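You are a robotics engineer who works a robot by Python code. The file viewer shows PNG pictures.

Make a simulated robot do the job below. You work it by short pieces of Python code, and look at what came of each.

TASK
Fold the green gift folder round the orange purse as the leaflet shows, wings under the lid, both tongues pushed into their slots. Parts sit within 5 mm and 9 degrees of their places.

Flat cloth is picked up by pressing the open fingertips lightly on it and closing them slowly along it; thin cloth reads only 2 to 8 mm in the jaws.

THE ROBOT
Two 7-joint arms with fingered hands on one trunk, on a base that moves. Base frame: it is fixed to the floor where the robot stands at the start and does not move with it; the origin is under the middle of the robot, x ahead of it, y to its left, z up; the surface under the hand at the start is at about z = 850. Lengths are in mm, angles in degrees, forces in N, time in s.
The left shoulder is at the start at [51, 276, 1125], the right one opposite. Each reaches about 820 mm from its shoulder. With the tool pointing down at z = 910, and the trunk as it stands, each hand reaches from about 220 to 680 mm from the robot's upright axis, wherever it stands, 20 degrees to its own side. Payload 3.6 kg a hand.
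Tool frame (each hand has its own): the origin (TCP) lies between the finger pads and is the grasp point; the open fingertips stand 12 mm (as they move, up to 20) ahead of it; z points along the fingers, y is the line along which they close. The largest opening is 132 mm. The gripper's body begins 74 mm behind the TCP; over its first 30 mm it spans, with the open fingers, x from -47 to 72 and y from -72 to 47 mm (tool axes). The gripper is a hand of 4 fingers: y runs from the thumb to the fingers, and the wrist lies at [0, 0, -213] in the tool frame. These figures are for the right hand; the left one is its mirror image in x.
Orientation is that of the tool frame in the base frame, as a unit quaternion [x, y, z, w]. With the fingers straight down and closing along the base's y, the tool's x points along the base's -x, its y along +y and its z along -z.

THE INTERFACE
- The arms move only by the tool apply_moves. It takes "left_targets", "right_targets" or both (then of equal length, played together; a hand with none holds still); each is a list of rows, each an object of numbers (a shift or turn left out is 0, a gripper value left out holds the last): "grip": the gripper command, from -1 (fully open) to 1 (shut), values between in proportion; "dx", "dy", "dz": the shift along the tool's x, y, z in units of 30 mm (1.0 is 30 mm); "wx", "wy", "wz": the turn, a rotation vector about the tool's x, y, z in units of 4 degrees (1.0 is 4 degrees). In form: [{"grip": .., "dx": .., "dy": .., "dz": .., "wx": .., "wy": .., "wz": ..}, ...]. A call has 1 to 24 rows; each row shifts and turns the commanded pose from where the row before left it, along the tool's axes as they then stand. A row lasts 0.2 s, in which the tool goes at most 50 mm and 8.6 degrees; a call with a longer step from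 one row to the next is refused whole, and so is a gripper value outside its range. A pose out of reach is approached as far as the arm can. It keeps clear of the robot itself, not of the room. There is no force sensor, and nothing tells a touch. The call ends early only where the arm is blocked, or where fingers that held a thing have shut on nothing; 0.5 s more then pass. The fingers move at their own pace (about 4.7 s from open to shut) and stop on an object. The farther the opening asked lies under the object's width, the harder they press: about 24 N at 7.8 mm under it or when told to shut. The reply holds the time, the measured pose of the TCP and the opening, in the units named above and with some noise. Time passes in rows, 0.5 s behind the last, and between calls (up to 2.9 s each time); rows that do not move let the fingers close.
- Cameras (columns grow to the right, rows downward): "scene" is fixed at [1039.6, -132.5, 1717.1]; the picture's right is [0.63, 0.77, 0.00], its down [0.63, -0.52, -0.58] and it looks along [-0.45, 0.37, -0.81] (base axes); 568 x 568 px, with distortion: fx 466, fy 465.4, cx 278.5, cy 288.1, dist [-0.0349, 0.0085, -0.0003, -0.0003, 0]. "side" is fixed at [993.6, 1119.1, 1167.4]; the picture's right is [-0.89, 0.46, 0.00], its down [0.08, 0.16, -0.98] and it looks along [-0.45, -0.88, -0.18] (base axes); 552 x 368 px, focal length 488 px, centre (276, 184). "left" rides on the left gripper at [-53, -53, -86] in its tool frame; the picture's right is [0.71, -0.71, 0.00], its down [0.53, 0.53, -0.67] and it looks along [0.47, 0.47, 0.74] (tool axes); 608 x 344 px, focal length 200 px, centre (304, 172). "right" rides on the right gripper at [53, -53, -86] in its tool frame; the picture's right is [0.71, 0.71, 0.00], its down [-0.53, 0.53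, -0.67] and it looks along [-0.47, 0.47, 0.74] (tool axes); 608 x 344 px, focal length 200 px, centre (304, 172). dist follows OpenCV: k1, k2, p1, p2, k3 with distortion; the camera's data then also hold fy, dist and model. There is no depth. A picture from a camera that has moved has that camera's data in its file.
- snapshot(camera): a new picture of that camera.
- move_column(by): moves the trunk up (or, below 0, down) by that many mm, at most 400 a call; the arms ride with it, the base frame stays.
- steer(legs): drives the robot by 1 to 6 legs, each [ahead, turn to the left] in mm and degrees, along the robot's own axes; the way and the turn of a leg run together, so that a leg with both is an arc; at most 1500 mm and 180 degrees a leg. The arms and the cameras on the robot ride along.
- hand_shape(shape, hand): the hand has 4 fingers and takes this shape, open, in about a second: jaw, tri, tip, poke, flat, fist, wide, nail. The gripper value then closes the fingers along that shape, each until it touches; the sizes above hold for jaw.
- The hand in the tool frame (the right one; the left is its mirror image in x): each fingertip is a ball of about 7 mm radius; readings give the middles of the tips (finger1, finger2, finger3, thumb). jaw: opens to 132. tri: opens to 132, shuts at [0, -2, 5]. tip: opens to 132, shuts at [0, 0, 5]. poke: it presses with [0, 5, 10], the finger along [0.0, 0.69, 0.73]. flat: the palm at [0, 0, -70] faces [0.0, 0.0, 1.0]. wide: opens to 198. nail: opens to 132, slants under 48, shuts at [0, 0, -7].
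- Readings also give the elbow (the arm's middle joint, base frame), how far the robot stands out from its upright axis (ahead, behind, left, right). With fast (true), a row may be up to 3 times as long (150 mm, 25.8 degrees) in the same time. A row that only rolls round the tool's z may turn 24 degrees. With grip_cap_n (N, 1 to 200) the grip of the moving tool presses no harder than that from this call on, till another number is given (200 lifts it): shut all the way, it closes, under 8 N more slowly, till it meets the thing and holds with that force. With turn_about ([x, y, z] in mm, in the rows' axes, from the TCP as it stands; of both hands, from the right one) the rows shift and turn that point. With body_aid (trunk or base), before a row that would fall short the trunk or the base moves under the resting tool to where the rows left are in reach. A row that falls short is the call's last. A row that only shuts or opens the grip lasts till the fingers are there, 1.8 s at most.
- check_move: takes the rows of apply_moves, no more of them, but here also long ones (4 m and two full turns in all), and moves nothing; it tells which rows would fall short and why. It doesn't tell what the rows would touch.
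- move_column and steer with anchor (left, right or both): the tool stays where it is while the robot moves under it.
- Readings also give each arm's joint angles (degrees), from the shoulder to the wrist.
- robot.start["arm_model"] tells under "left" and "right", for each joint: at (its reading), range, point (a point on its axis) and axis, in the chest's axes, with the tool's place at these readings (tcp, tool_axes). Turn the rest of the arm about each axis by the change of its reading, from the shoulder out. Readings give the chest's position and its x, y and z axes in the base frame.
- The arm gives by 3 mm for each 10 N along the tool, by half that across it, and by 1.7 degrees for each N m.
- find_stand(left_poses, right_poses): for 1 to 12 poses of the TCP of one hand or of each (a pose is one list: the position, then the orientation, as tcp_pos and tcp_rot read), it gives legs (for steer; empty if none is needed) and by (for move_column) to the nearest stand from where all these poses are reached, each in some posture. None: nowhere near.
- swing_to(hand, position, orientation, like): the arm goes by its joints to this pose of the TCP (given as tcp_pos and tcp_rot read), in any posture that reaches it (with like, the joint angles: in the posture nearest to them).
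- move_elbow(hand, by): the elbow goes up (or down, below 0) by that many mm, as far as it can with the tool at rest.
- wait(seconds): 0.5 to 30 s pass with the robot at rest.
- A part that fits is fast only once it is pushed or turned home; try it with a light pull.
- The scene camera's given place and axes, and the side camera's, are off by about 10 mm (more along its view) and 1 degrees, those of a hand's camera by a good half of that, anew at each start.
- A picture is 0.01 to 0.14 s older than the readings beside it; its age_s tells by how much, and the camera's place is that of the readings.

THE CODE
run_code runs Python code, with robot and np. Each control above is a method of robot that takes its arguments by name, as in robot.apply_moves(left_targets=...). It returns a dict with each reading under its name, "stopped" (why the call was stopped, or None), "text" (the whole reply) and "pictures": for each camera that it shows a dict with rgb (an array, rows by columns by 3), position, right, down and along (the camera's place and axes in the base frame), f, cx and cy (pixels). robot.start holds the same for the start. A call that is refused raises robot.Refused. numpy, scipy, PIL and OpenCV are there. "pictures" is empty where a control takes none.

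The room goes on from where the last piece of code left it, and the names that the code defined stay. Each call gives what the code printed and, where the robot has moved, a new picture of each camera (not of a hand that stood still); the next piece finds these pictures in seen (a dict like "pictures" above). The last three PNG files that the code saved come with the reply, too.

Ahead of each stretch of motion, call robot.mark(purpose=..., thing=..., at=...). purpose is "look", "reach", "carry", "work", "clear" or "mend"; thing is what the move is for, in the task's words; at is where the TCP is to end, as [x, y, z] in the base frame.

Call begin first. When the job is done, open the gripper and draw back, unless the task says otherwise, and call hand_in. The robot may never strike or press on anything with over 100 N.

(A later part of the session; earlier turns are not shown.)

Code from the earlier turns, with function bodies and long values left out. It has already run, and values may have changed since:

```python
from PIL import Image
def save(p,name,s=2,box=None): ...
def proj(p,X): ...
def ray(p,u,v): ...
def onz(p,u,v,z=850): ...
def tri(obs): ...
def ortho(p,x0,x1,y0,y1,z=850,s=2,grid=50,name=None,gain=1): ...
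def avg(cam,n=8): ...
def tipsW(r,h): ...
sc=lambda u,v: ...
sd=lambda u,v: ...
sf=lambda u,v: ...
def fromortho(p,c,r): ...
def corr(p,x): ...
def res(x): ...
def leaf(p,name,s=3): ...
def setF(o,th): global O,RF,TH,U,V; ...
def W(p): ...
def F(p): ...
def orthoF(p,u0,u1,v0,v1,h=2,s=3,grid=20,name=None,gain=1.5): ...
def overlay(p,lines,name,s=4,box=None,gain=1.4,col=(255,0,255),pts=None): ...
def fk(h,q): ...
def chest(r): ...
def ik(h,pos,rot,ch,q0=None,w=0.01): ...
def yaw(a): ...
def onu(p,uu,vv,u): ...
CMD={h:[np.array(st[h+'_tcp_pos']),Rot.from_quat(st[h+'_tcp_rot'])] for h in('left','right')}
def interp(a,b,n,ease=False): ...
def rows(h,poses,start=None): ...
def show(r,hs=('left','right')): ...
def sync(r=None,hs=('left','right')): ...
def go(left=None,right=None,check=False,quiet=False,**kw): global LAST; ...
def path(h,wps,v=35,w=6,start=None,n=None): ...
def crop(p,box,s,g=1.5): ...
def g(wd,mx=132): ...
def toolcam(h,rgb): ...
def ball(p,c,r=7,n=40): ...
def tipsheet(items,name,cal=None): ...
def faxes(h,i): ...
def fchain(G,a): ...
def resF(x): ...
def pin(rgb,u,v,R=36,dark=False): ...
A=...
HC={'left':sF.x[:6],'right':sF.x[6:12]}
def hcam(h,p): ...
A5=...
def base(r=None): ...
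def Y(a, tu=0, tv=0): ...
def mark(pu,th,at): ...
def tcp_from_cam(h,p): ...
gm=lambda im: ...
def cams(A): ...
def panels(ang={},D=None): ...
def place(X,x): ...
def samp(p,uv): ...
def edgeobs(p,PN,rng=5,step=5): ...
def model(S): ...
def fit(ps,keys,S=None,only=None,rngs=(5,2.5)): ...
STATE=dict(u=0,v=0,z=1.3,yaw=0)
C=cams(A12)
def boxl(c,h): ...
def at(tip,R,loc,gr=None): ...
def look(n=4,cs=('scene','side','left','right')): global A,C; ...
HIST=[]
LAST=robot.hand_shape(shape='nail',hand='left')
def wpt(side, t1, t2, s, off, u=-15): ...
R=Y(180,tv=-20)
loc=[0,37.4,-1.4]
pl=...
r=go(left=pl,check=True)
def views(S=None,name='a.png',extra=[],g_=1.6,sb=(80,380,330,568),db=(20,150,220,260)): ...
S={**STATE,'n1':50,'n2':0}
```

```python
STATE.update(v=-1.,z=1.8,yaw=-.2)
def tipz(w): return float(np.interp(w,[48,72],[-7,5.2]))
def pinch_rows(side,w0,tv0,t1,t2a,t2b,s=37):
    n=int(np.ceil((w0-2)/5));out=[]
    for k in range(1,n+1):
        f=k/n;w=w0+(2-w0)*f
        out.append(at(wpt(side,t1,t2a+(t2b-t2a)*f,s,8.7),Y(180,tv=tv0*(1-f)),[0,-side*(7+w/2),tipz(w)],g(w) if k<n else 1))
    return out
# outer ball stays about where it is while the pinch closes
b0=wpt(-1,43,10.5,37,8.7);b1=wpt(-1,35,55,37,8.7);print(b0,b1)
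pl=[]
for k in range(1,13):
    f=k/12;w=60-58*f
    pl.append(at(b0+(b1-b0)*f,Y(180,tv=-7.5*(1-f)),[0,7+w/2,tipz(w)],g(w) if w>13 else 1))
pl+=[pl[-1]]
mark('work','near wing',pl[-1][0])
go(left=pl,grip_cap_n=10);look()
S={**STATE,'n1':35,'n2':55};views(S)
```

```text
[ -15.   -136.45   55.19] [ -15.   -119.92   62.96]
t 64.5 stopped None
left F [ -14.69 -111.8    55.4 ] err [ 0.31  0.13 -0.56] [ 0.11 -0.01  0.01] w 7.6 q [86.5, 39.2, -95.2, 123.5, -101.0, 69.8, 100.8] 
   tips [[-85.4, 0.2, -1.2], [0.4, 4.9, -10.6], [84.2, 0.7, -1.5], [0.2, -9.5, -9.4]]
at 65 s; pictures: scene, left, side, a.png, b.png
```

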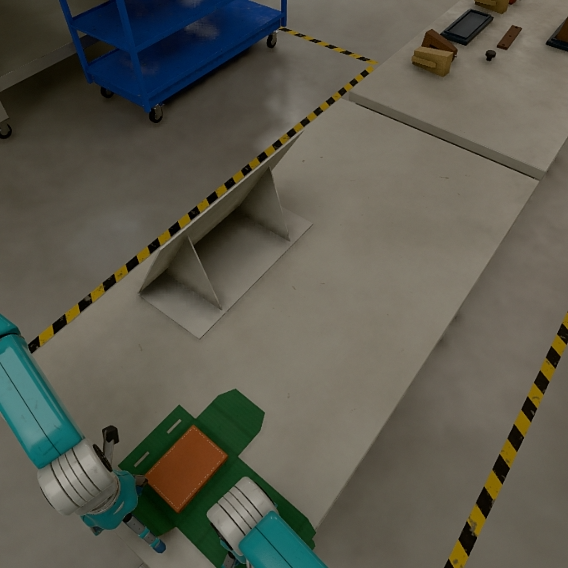

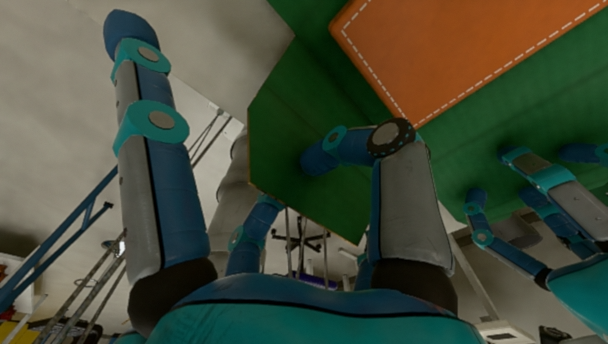

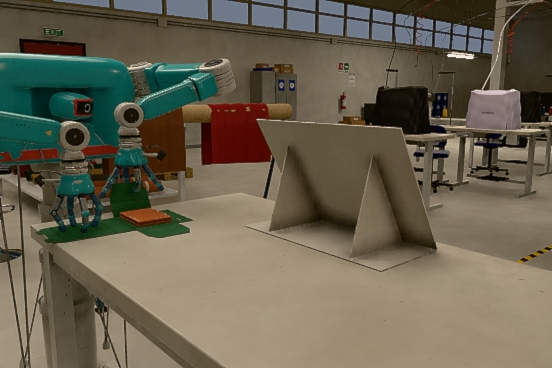

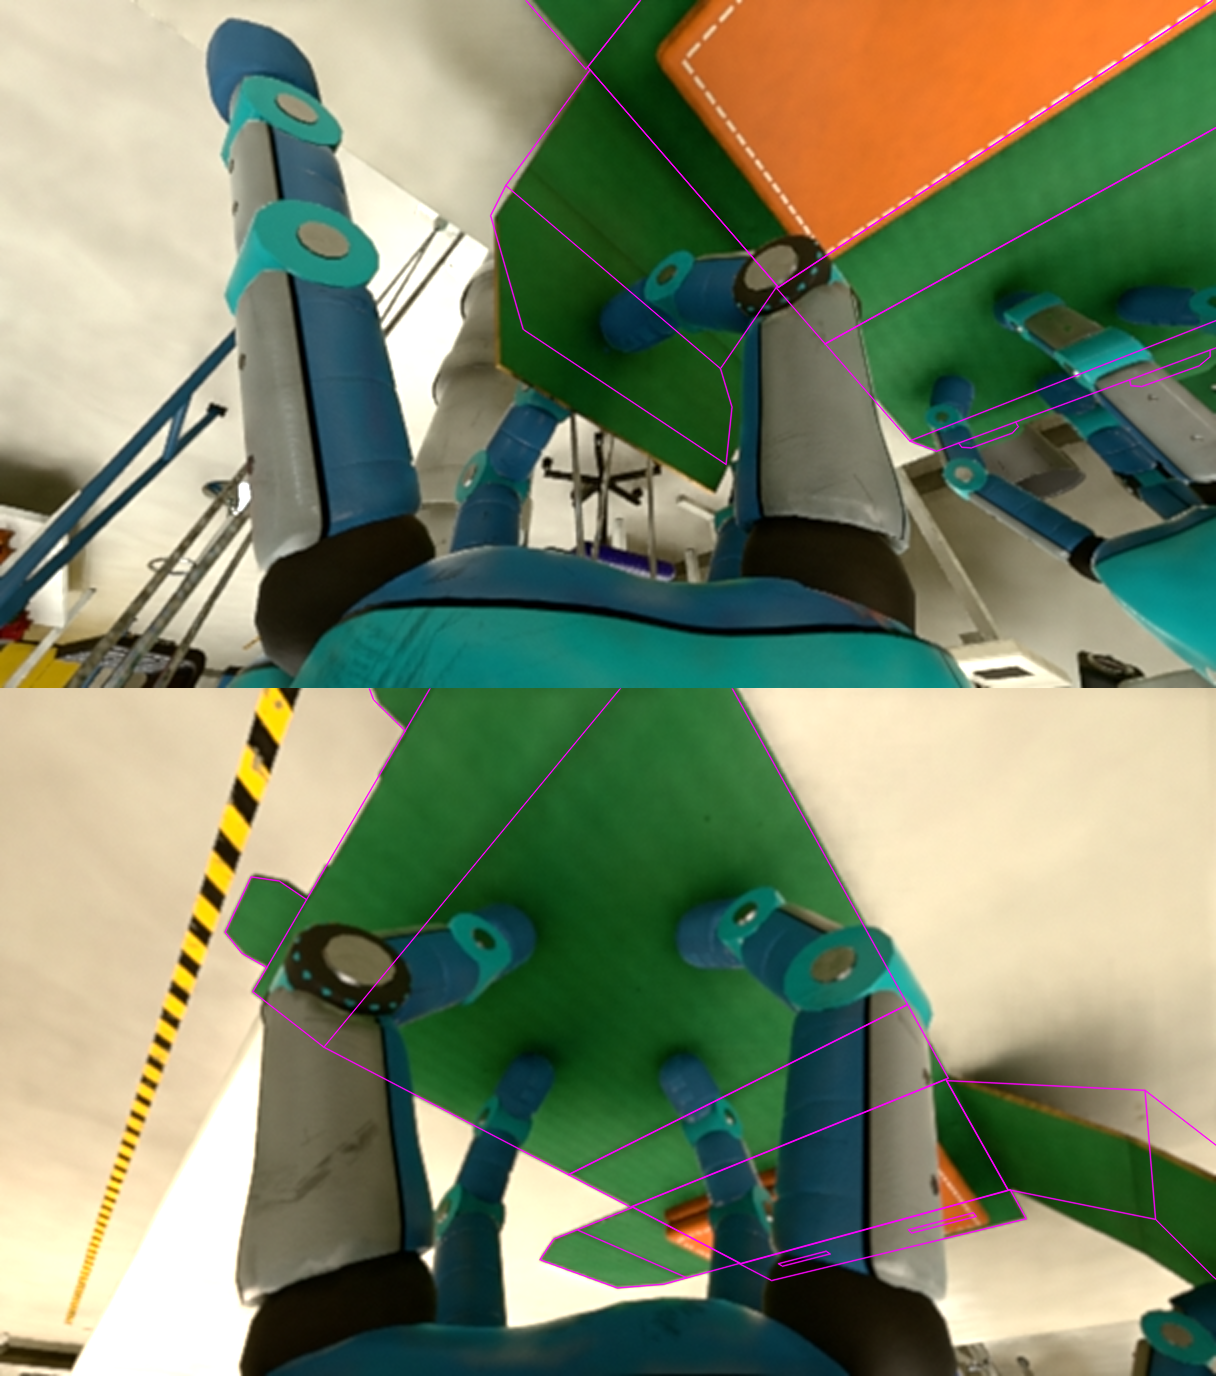

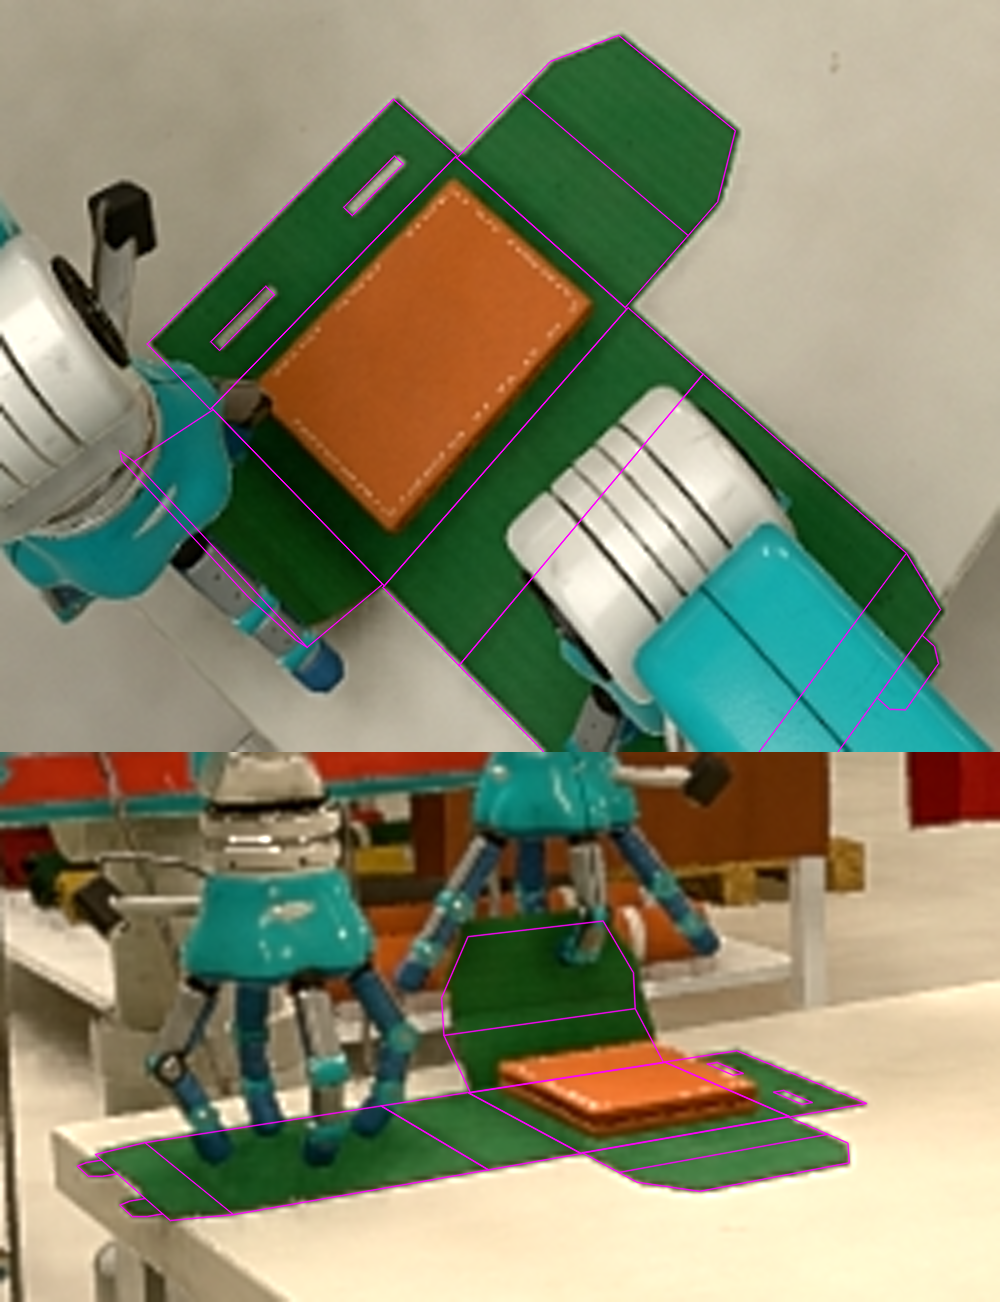

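```python
S={**STATE,'n1':52,'n2':20}
fit([C['left']],['u','v','z','yaw','n1','n2'],S,rngs=(10,5,2.5));S2=fit([C['right']],['u','v','z','yaw','n1','n2'],S,rngs=(10,5,2.5))
Image.fromarray(np.hstack([crop(A['right'],(458,160,608,300),5),crop(A['left'],(230,100,380,240),5,2.5)])).save('a.png')
print(F(tipsW(LAST,'left')))
```

```text
{'u': 0.17, 'v': 0.01, 'z': 1.69, 'yaw': -0.21, 'n1': 54.89, 'n2': 15.52} [39] med 0.22
{'u': 0.09, 'v': -1.19, 'z': 1.97, 'yaw': -0.37, 'n1': 54.58, 'n2': 17.89} [118] med 0.18
[[-100.09 -112.01   56.58]
 [ -14.29 -116.72   65.99]
 [  69.51 -112.49   56.92]
 [ -14.49 -102.32   64.82]]
at 65 s; pictures: a.png
```

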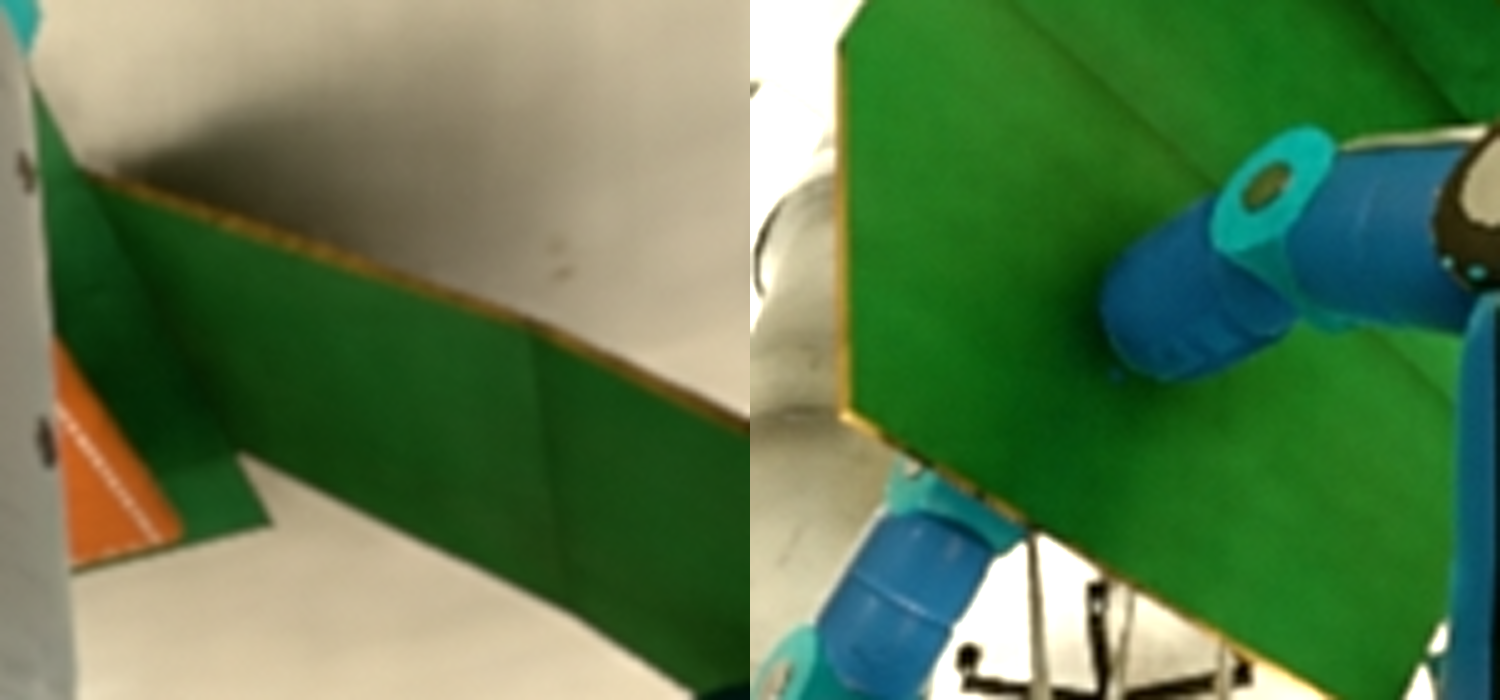

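```python
loc=np.array([0,-2.3,-10.]);print(F(CMD['left'][0]+CMD['left'][1].apply(loc)),wpt(-1,54.6,17.5,30,.5))
pl=[at(wpt(-1,54.6+5.4*f,17.5+70*f,30,.5),Y(180,tv=52*f**.8),loc) for f in np.arange(1,13)/12]
mark('work','near wing',pl[-1][0])
r=go(left=pl,check=True)
if 'every row' in r['text']:
    go(left=pl);look()
    S={**STATE,'n1':60,'n2':87};views(S)
    fit([C['right']],['u','v','z','yaw','n1','n2'],S,rngs=(10,5,2.5))
```

```text
[ -15.   -109.62   65.96] [ -15.   -110.61   64.74]
every row is in reach
left fingertips at the last pose, as now bent (base frame): [[672.0, -230.0, 901.0], [754.0, -208.0, 911.0], [838.0, -194.0, 901.0], [753.0, -200.0, 898.0]]
t 67.4 stopped None
left F [-14.51 -81.77  51.5 ] err [ 0.49 -0.01  0.76] [-0.25  0.01 -0.04] w 5.1 q [75.2, 23.4, -88.8, 65.9, -53.0, 100.5, 51.9] 
   tips [[-85.4, 0.2, -1.2], [0.8, 2.9, -10.4], [84.2, 0.7, -1.5], [0.4, -8.4, -8.6]]
{'u': 0.17, 'v': -1.08, 'z': 1.87, 'yaw': -0.4, 'n1': 56.28, 'n2': 91.53} [120] med 0.15
at 67 s; pictures: scene, left, side, a.png, b.png
```

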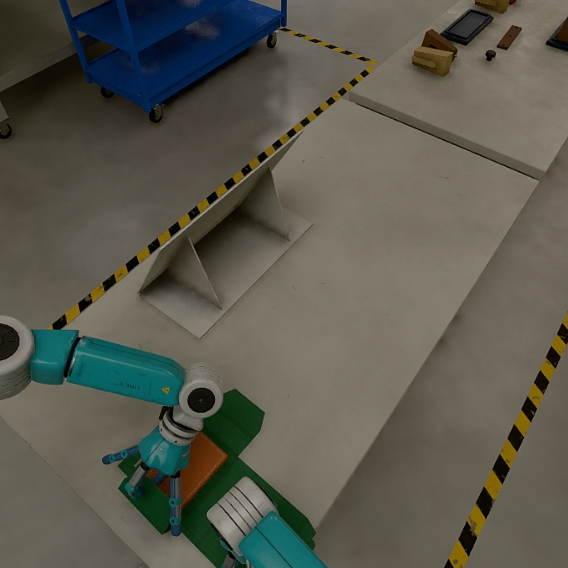

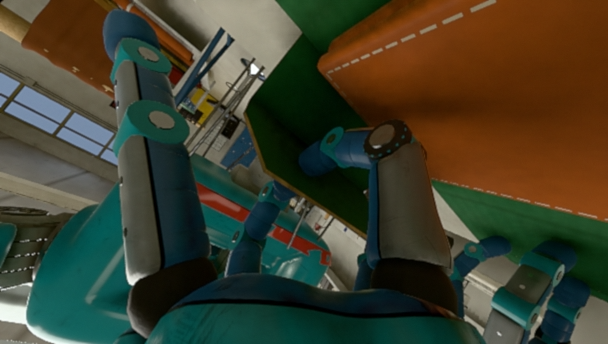

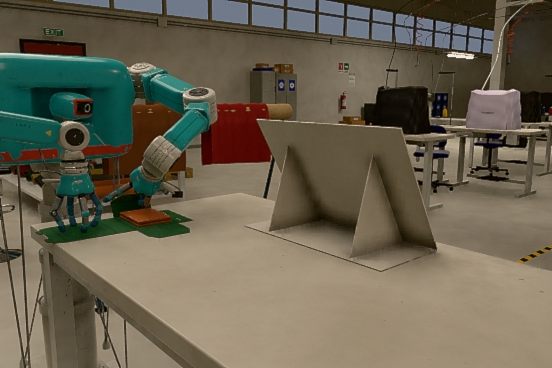

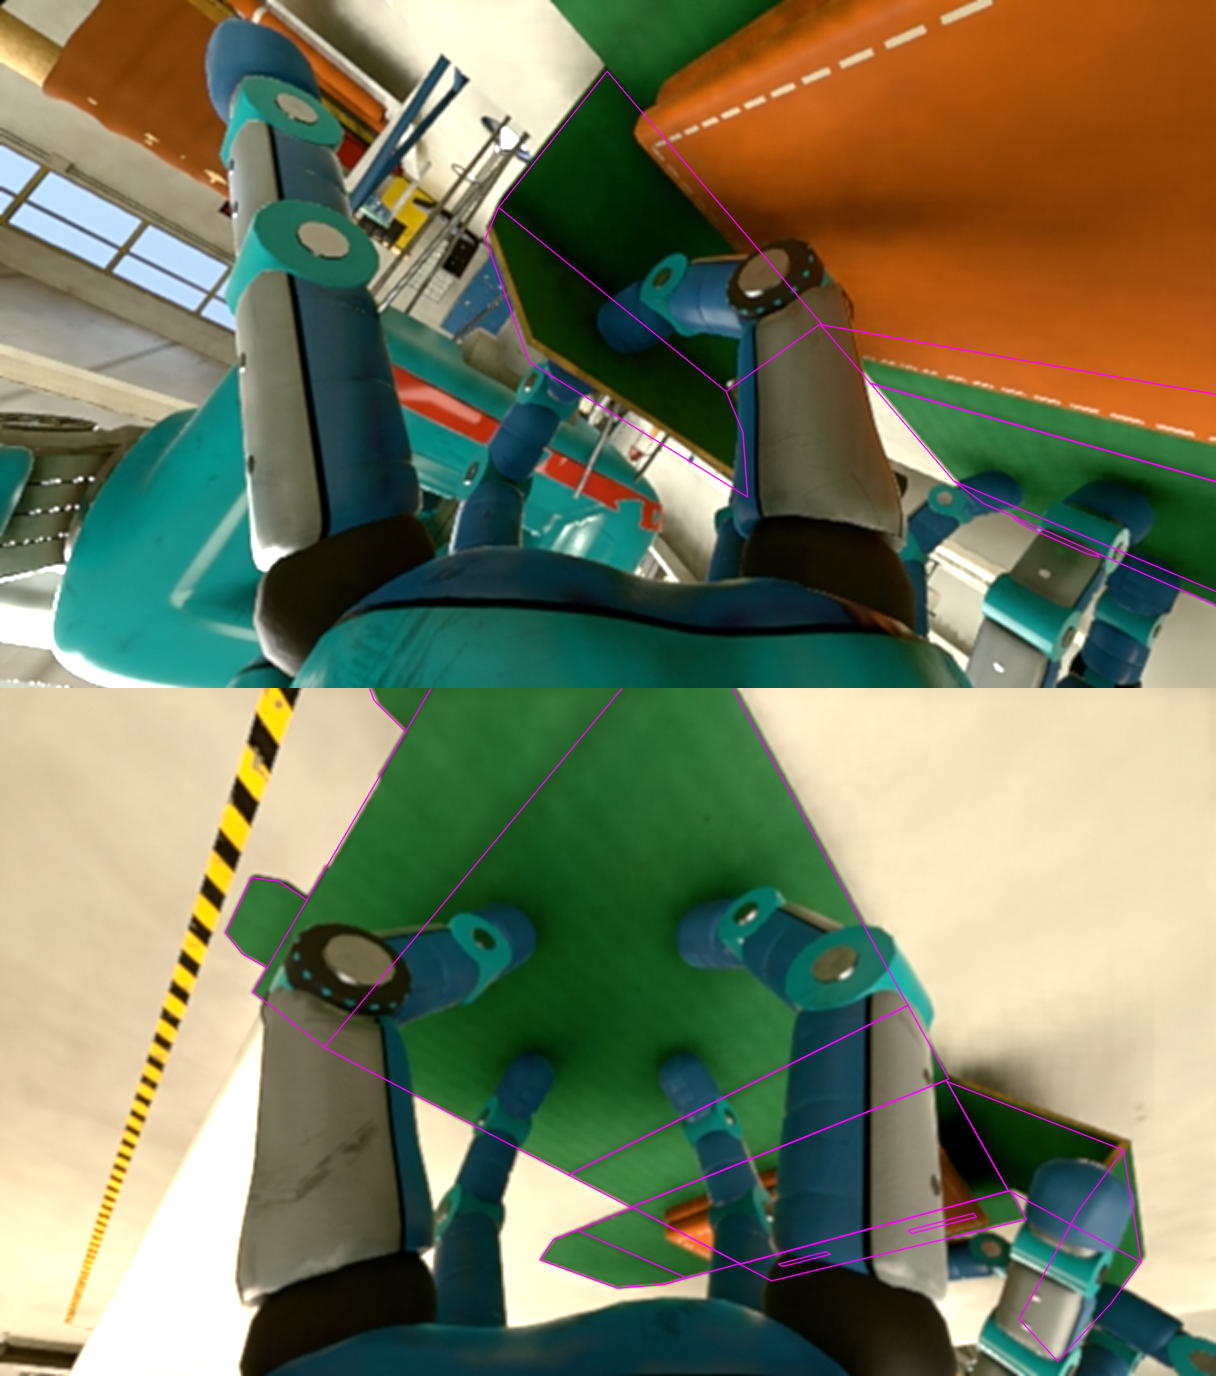

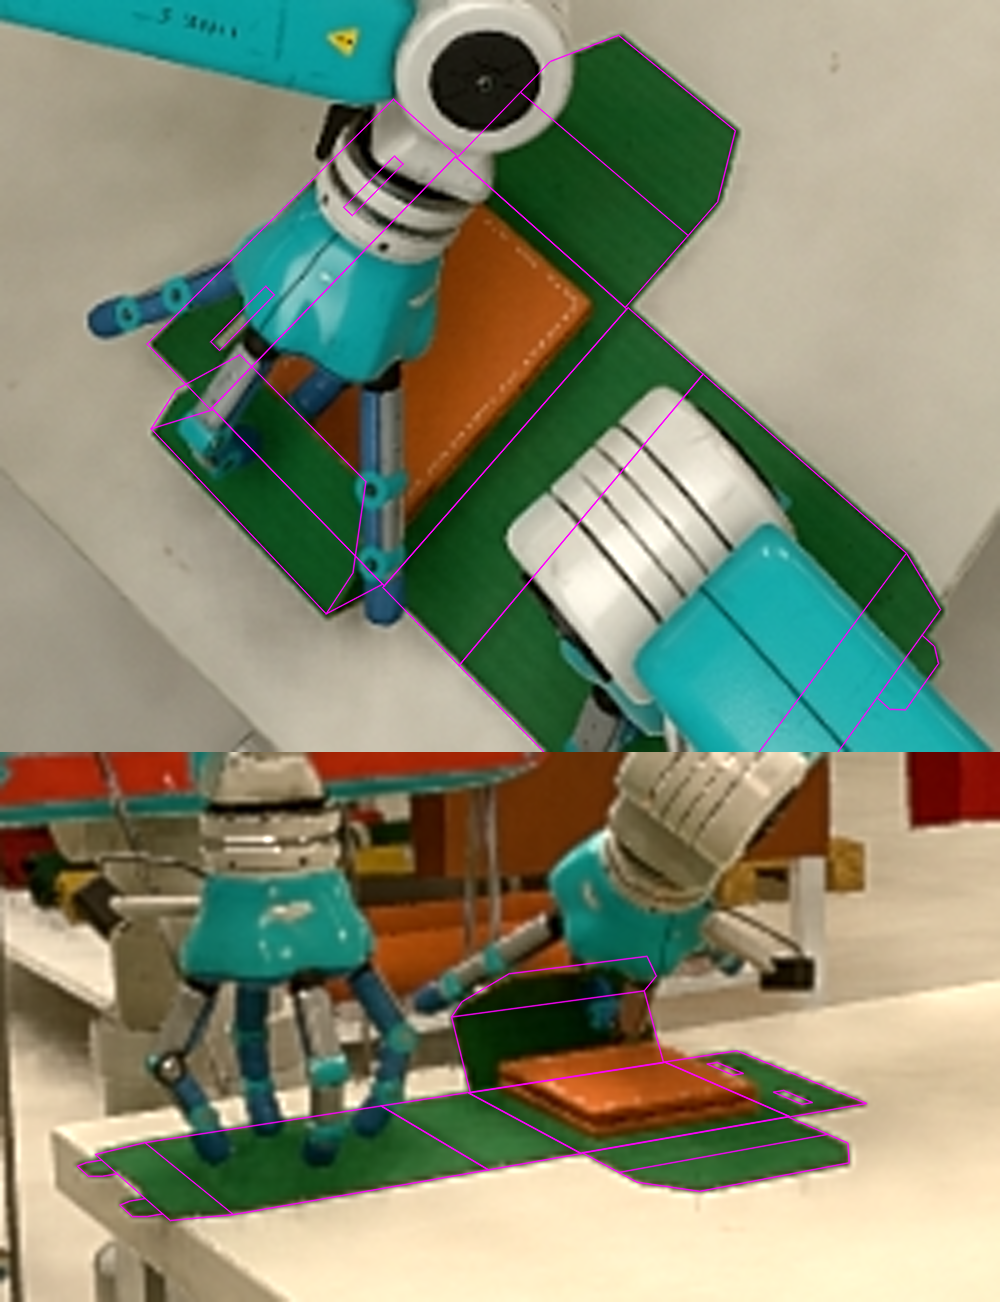

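```python
def onplane(p,uv,ax,val):
    d=ray(p,*uv);return p['position']+d*(val-p['position'][ax])/d[ax]
VIS=[]
tcl=corr(toolcam('left',None),HC['left']);tcr=corr(toolcam('right',None),HC['right'])
km=onplane(tcl,pin(A['left']['rgb'],385,135,dark=True),0,-8.1);kd=onplane(tcl,(331.5,137.5),0,-7.6);print('shut',km,kd)
print('36',onplane(tcr,pin(A5['right']['rgb'],175,134,dark=True),0,8.1),onplane(tcr,(238,123),0,7.6))
print('60',onplane(tcl,pin(HIST[-3][0]['left']['rgb'],443,114,dark=True),0,-8.1),onplane(tcl,(374.5,109),0,-7.6))
for X in(km,kd): print(F(CMD['left'][0]+CMD['left'][1].apply(X*[0,1,1])))
print(F(tipsW(LAST,'left')),F(C['left']['position']))
```

```text
shut [ -8.1  -45.87 -32.81] [ -7.6  -27.22 -11.67]
36 [  8.1  -56.   -36.93] [  7.6  -43.28 -12.1 ]
60 [ -8.1  -61.23 -40.4 ] [ -7.6  -48.13 -15.3 ]
[-15.   -27.67  34.79]
[-15.   -55.81  36.47]
[[-99.91 -80.89  52.41]
 [-13.71 -75.32  60.16]
 [ 69.69 -81.07  52.96]
 [-14.11 -69.83  50.12]] [-65.23  19.64  62.59]
at 67 s; pictures: none, as the robot has not moved
```

```python
loc=np.array([0,-2.75,-9.5])
pl=[at(wpt(-1,56,90.3+15.7*f,32.7,0),Y(180,tv=52-6*f),loc) for f in np.arange(1,5)/4]
mark('work','near wing',pl[-1][0])
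go(left=pl);look(cs=('left','right'))
S=fit([C['right']],['u','v','z','yaw','n1','n2'],{**STATE,'n1':56,'n2':106},rngs=(10,5,2.5))
fit([C['left']],['n1','n2'],{**STATE,'n1':56,'n2':106},rngs=(10,5,2.5))
im1=overlay(C['right'],model(S).values(),None,5,(458,170,608,344),2.2)
p0,R0=CMD['left']
pl=[(p0+R0.apply([0,14*f,-8*f]),R0,g(28)) for f in(.05,.2,.4,.6,.8,1)]
mark('clear','near wing',pl[-1][0])
go(left=pl);look();views()
Image.fromarray(np.hstack([im1,overlay(C['right'],[],None,5,(458,170,608,344),2.2)])).save('c.png')
```

```text
t 68.7 stopped None
left F [-15.46 -77.58  42.6 ] err [-0.46  0.11  0.17] [-0.01  0.08 -0.12] w 3.9 q [76.1, 25.4, -89.2, 70.9, -56.7, 95.4, 53.8] 
   tips [[-85.4, 0.2, -1.2], [-0.4, 3.3, -10.3], [84.2, 0.7, -1.5], [-0.1, -9.8, -7.5]]
{'u': 0.09, 'v': -0.81, 'z': 1.83, 'yaw': -0.49, 'n1': 55.3, 'n2': 103.38} [124] med 0.15
{'n1': 61.02, 'n2': 105.63} [47] med 0.89
t 71.2 stopped None
left F [-13.51 -81.88  57.7 ] err [ 1.49 -0.22 -0.36] [-0.01  0.08 -0.12] w 26.5 q [77.2, 27.0, -88.4, 73.9, -55.8, 95.5, 55.7] 
   tips [[-94.4, 0.4, -6.9], [0.0, 19.5, -6.5], [94.6, 0.0, -7.1], [-0.1, -19.8, -6.2]]
at 71 s; pictures: scene, left, side, a.png, b.png, c.png
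```

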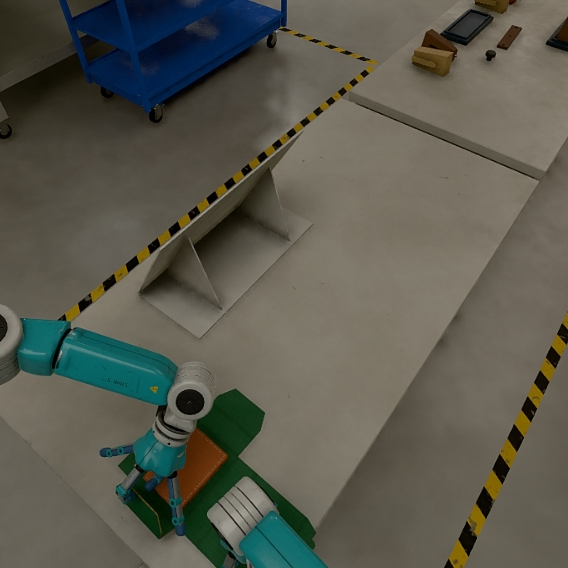

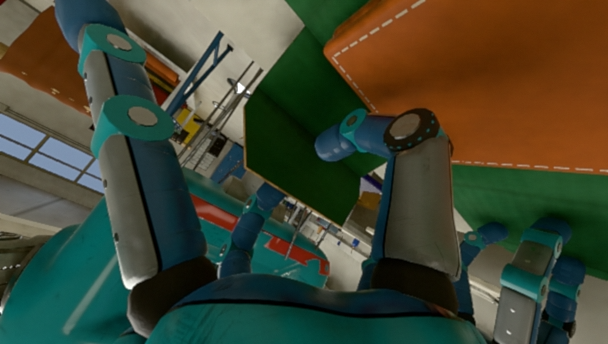

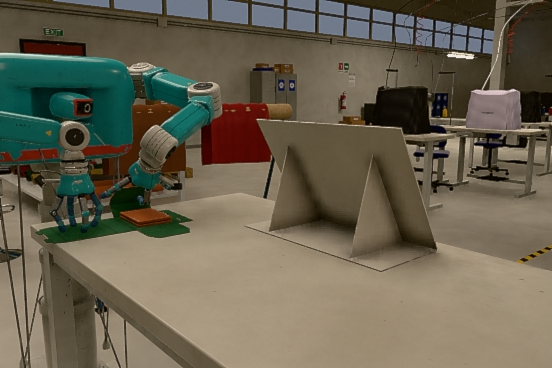

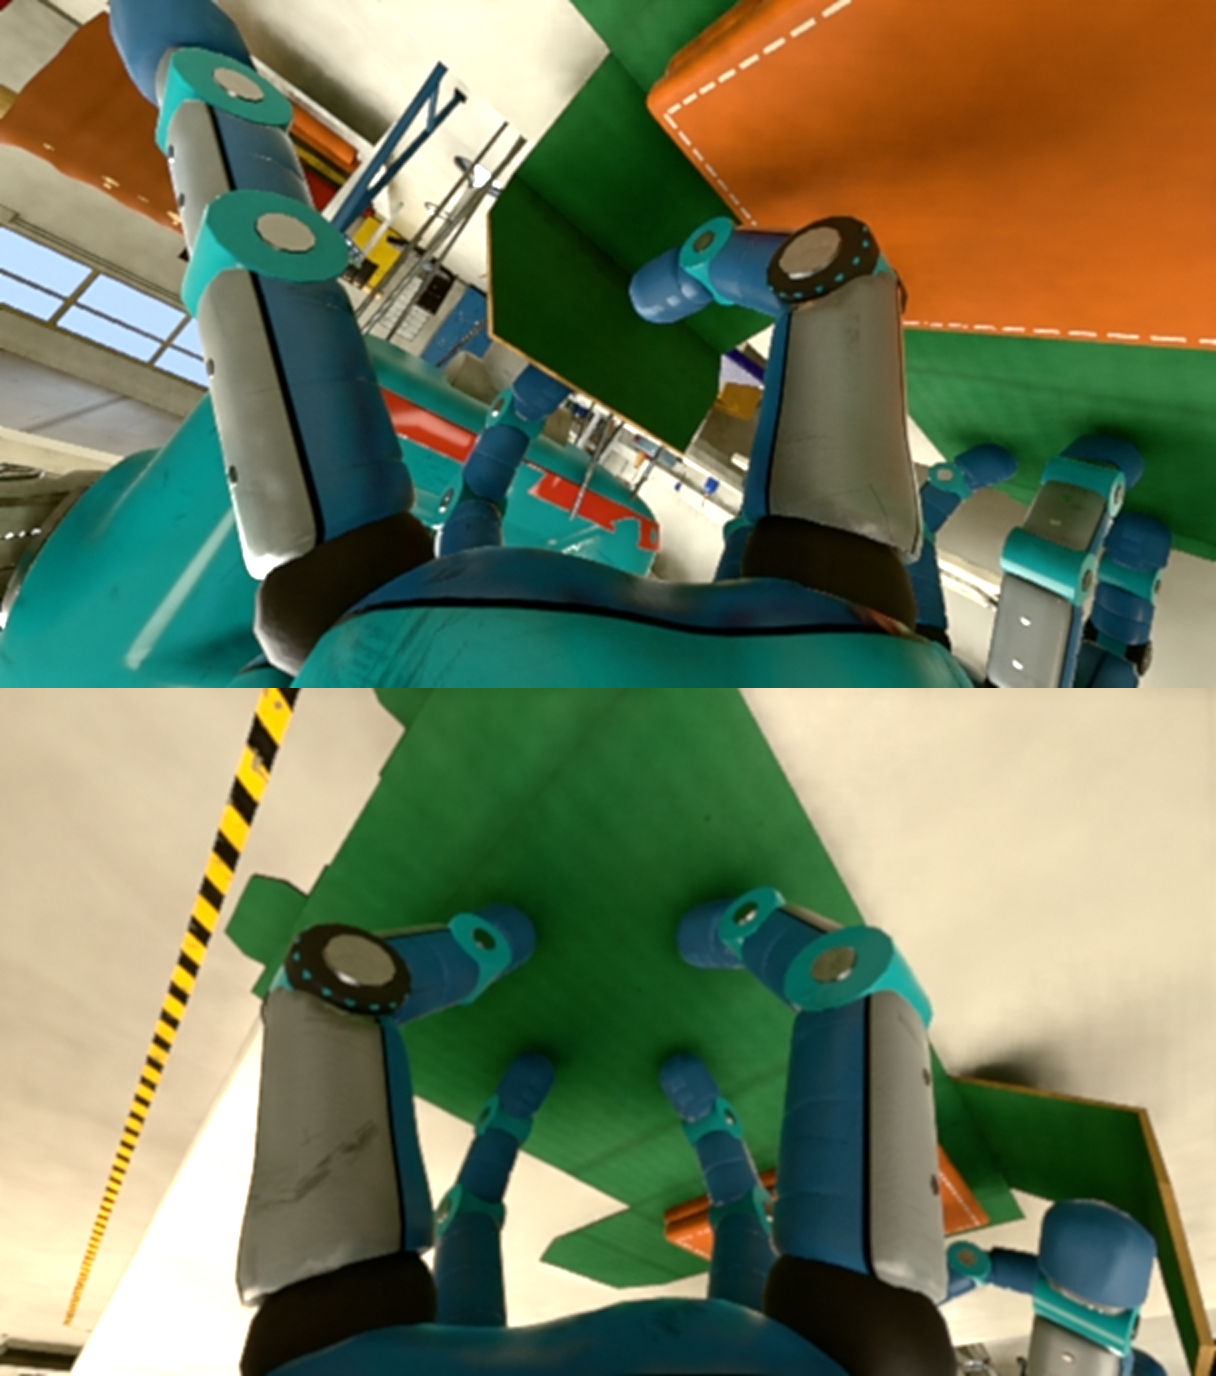

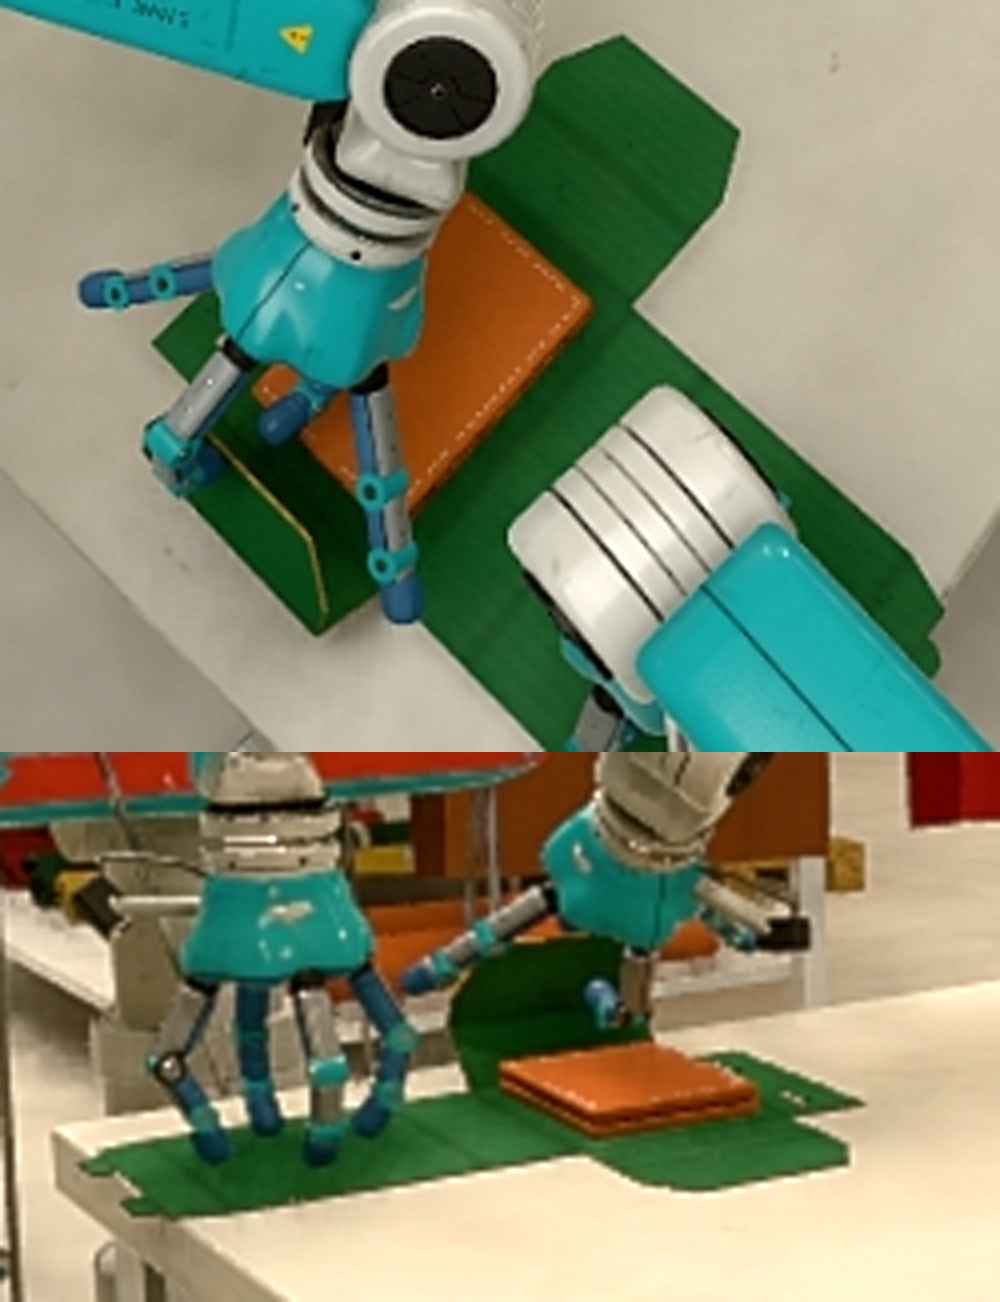

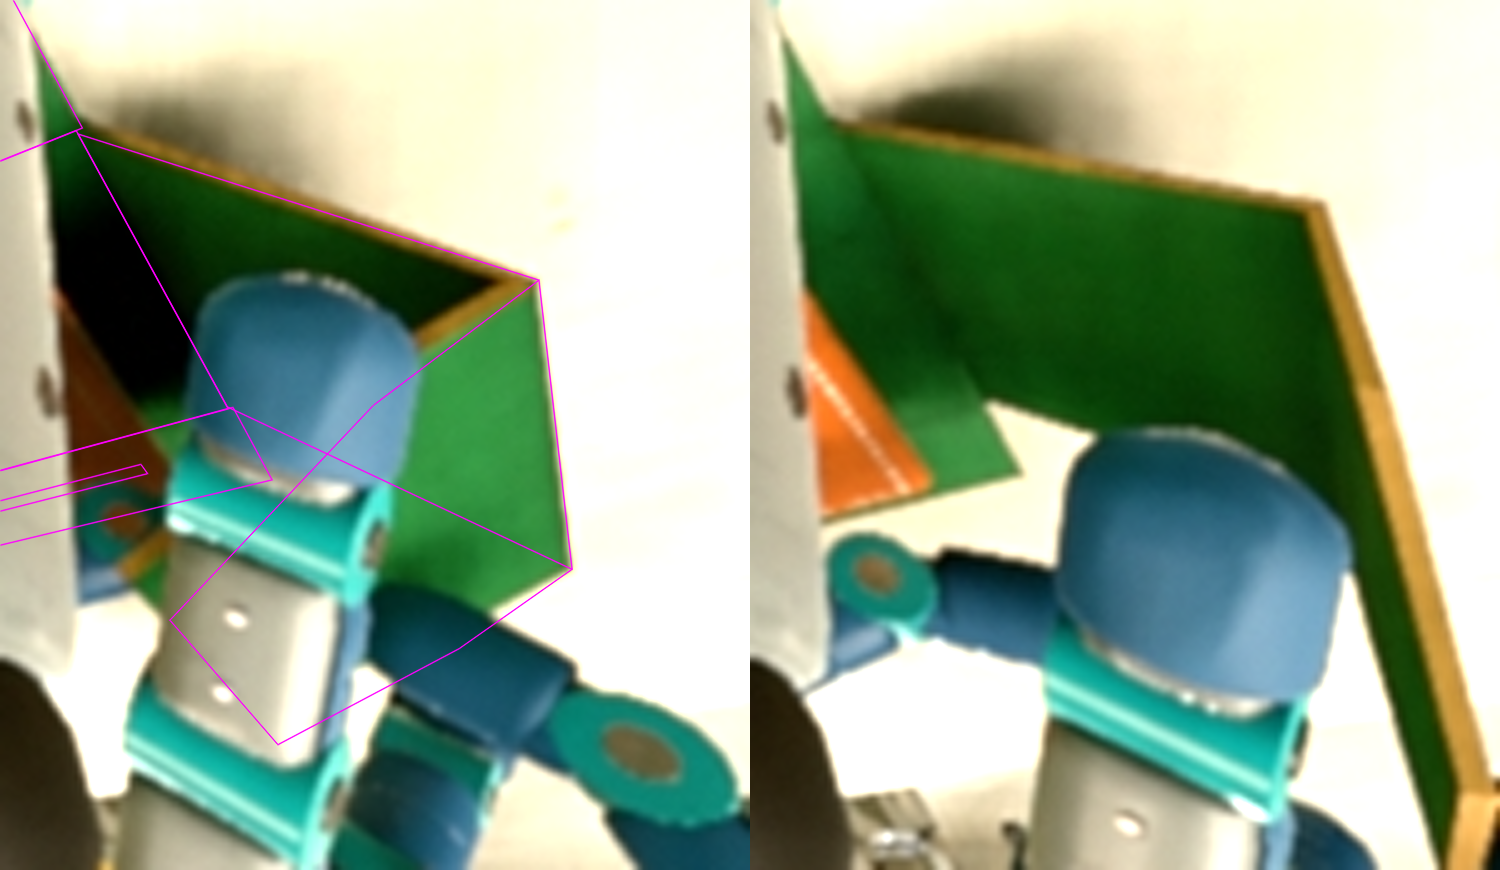

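```python
def pF(p,uv,ax,val):
    o=F(p['position']);d=RF.inv().apply(ray(p,*uv));return o+d*(val-o[ax])/d[ax]
def angs(P,ax=1,sg=-1):
    P=np.array(P);d=np.diff(P,axis=0);print(P,'\n ang',np.degrees(np.arctan2(d[:,2],sg*d[:,ax]))%360,'len',np.hypot(d[:,2],d[:,ax]))
angs([pF(C['right'],uv,0,u) for uv,u in[((475,195),54.5),((571,212),54.5),((582,247.6),54.5),((602,329),38.2)]])
angs([pF(C['right'],np.array(uv)/5+(458,170),0,u) for uv,u in[((85,125),54.5),((520,282),54.5),((420,338),54.5),((122,575),38.2)]])
angs([pF(C['left'],np.array(uv)/2,0,u) for uv,u in[((609,52),-54.5),((516,176),-54.5),((489,217),-54.5),((491,335),-38.2),((683,451),38.2)]])
print(F(tipsW(LAST,'left')))
fit([C['right']],['u','v','z','yaw'],only=['f1','f2','fr','b','l','p']);
```

```text
[[  54.5   -77.46    1.4 ]
 [  54.5  -106.83   31.71]
 [  54.5   -98.07   49.04]
 [  38.2   -83.14   77.37]] 
 ang [ 45.89 116.83 117.78] len [42.21 19.42 32.02]
[[ 54.5  -77.46   1.4 ]
 [ 54.5  -99.07  37.29]
 [ 54.5  -88.8   39.88]
 [ 38.2  -49.72  50.82]] 
 ang [ 58.94 165.84 164.36] len [41.9  10.6  40.58]
[[ -54.5   -91.11   -9.98]
 [ -54.5  -105.61   31.87]
 [ -54.5  -100.39   48.71]
 [ -38.2   -89.7    77.1 ]
 [  38.2   -84.96   76.01]] 
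 ang [ 70.88 107.22 110.64 192.87] len [44.29 17.63 30.33  4.87]
[[-107.9   -77.     62.91]
 [ -13.51  -90.75   76.24]
 [  81.1   -76.97   62.5 ]
 [ -13.59  -63.67   47.76]]
{'u': 0.31, 'v': -1.08, 'z': 1.92, 'yaw': -0.39} [100] med 0.13
at 71 s; pictures: none, as the robot has not moved
```

```python
b0=F(CMD['left'][0]+CMD['left'][1].apply([0,20,-6.5]));b1=np.array([-15,-112,76.])
pl=[]
for k in range(1,8):
    f=k/7;w=27+21*f
    pl.append(at(b0+(b1-b0)*f,Y(180,tv=46-36*f),[0,7+w/2,tipz(w)],g(w)))
mark('clear','near wing',pl[-1][0])
go(left=pl);look();views()
Image.fromarray(overlay(C['right'],[],None,5,(458,170,608,344),2.2)).save('c.png');print(F(tipsW(LAST,'left')))
```

```text
t 73.1 stopped None
left F [-13.92 -82.82  64.5 ] err [ 1.08 -0.13  0.78] [-0.05 -0.12 -0.29] w 49.0 q [86.8, 39.0, -93.4, 110.4, -84.3, 70.3, 83.1] 
   tips [[-93.1, 0.1, -6.3], [0.0, 31.5, -5.8], [93.4, -0.8, -6.6], [-0.4, -30.7, -7.4]]
[[-107.03  -81.35   70.53]
 [ -14.09 -112.82   75.71]
 [  79.48  -81.35   71.05]
 [ -14.17  -51.3    66.43]]
at 73 s; pictures: scene, left, side, a.png, b.png, c.png
```

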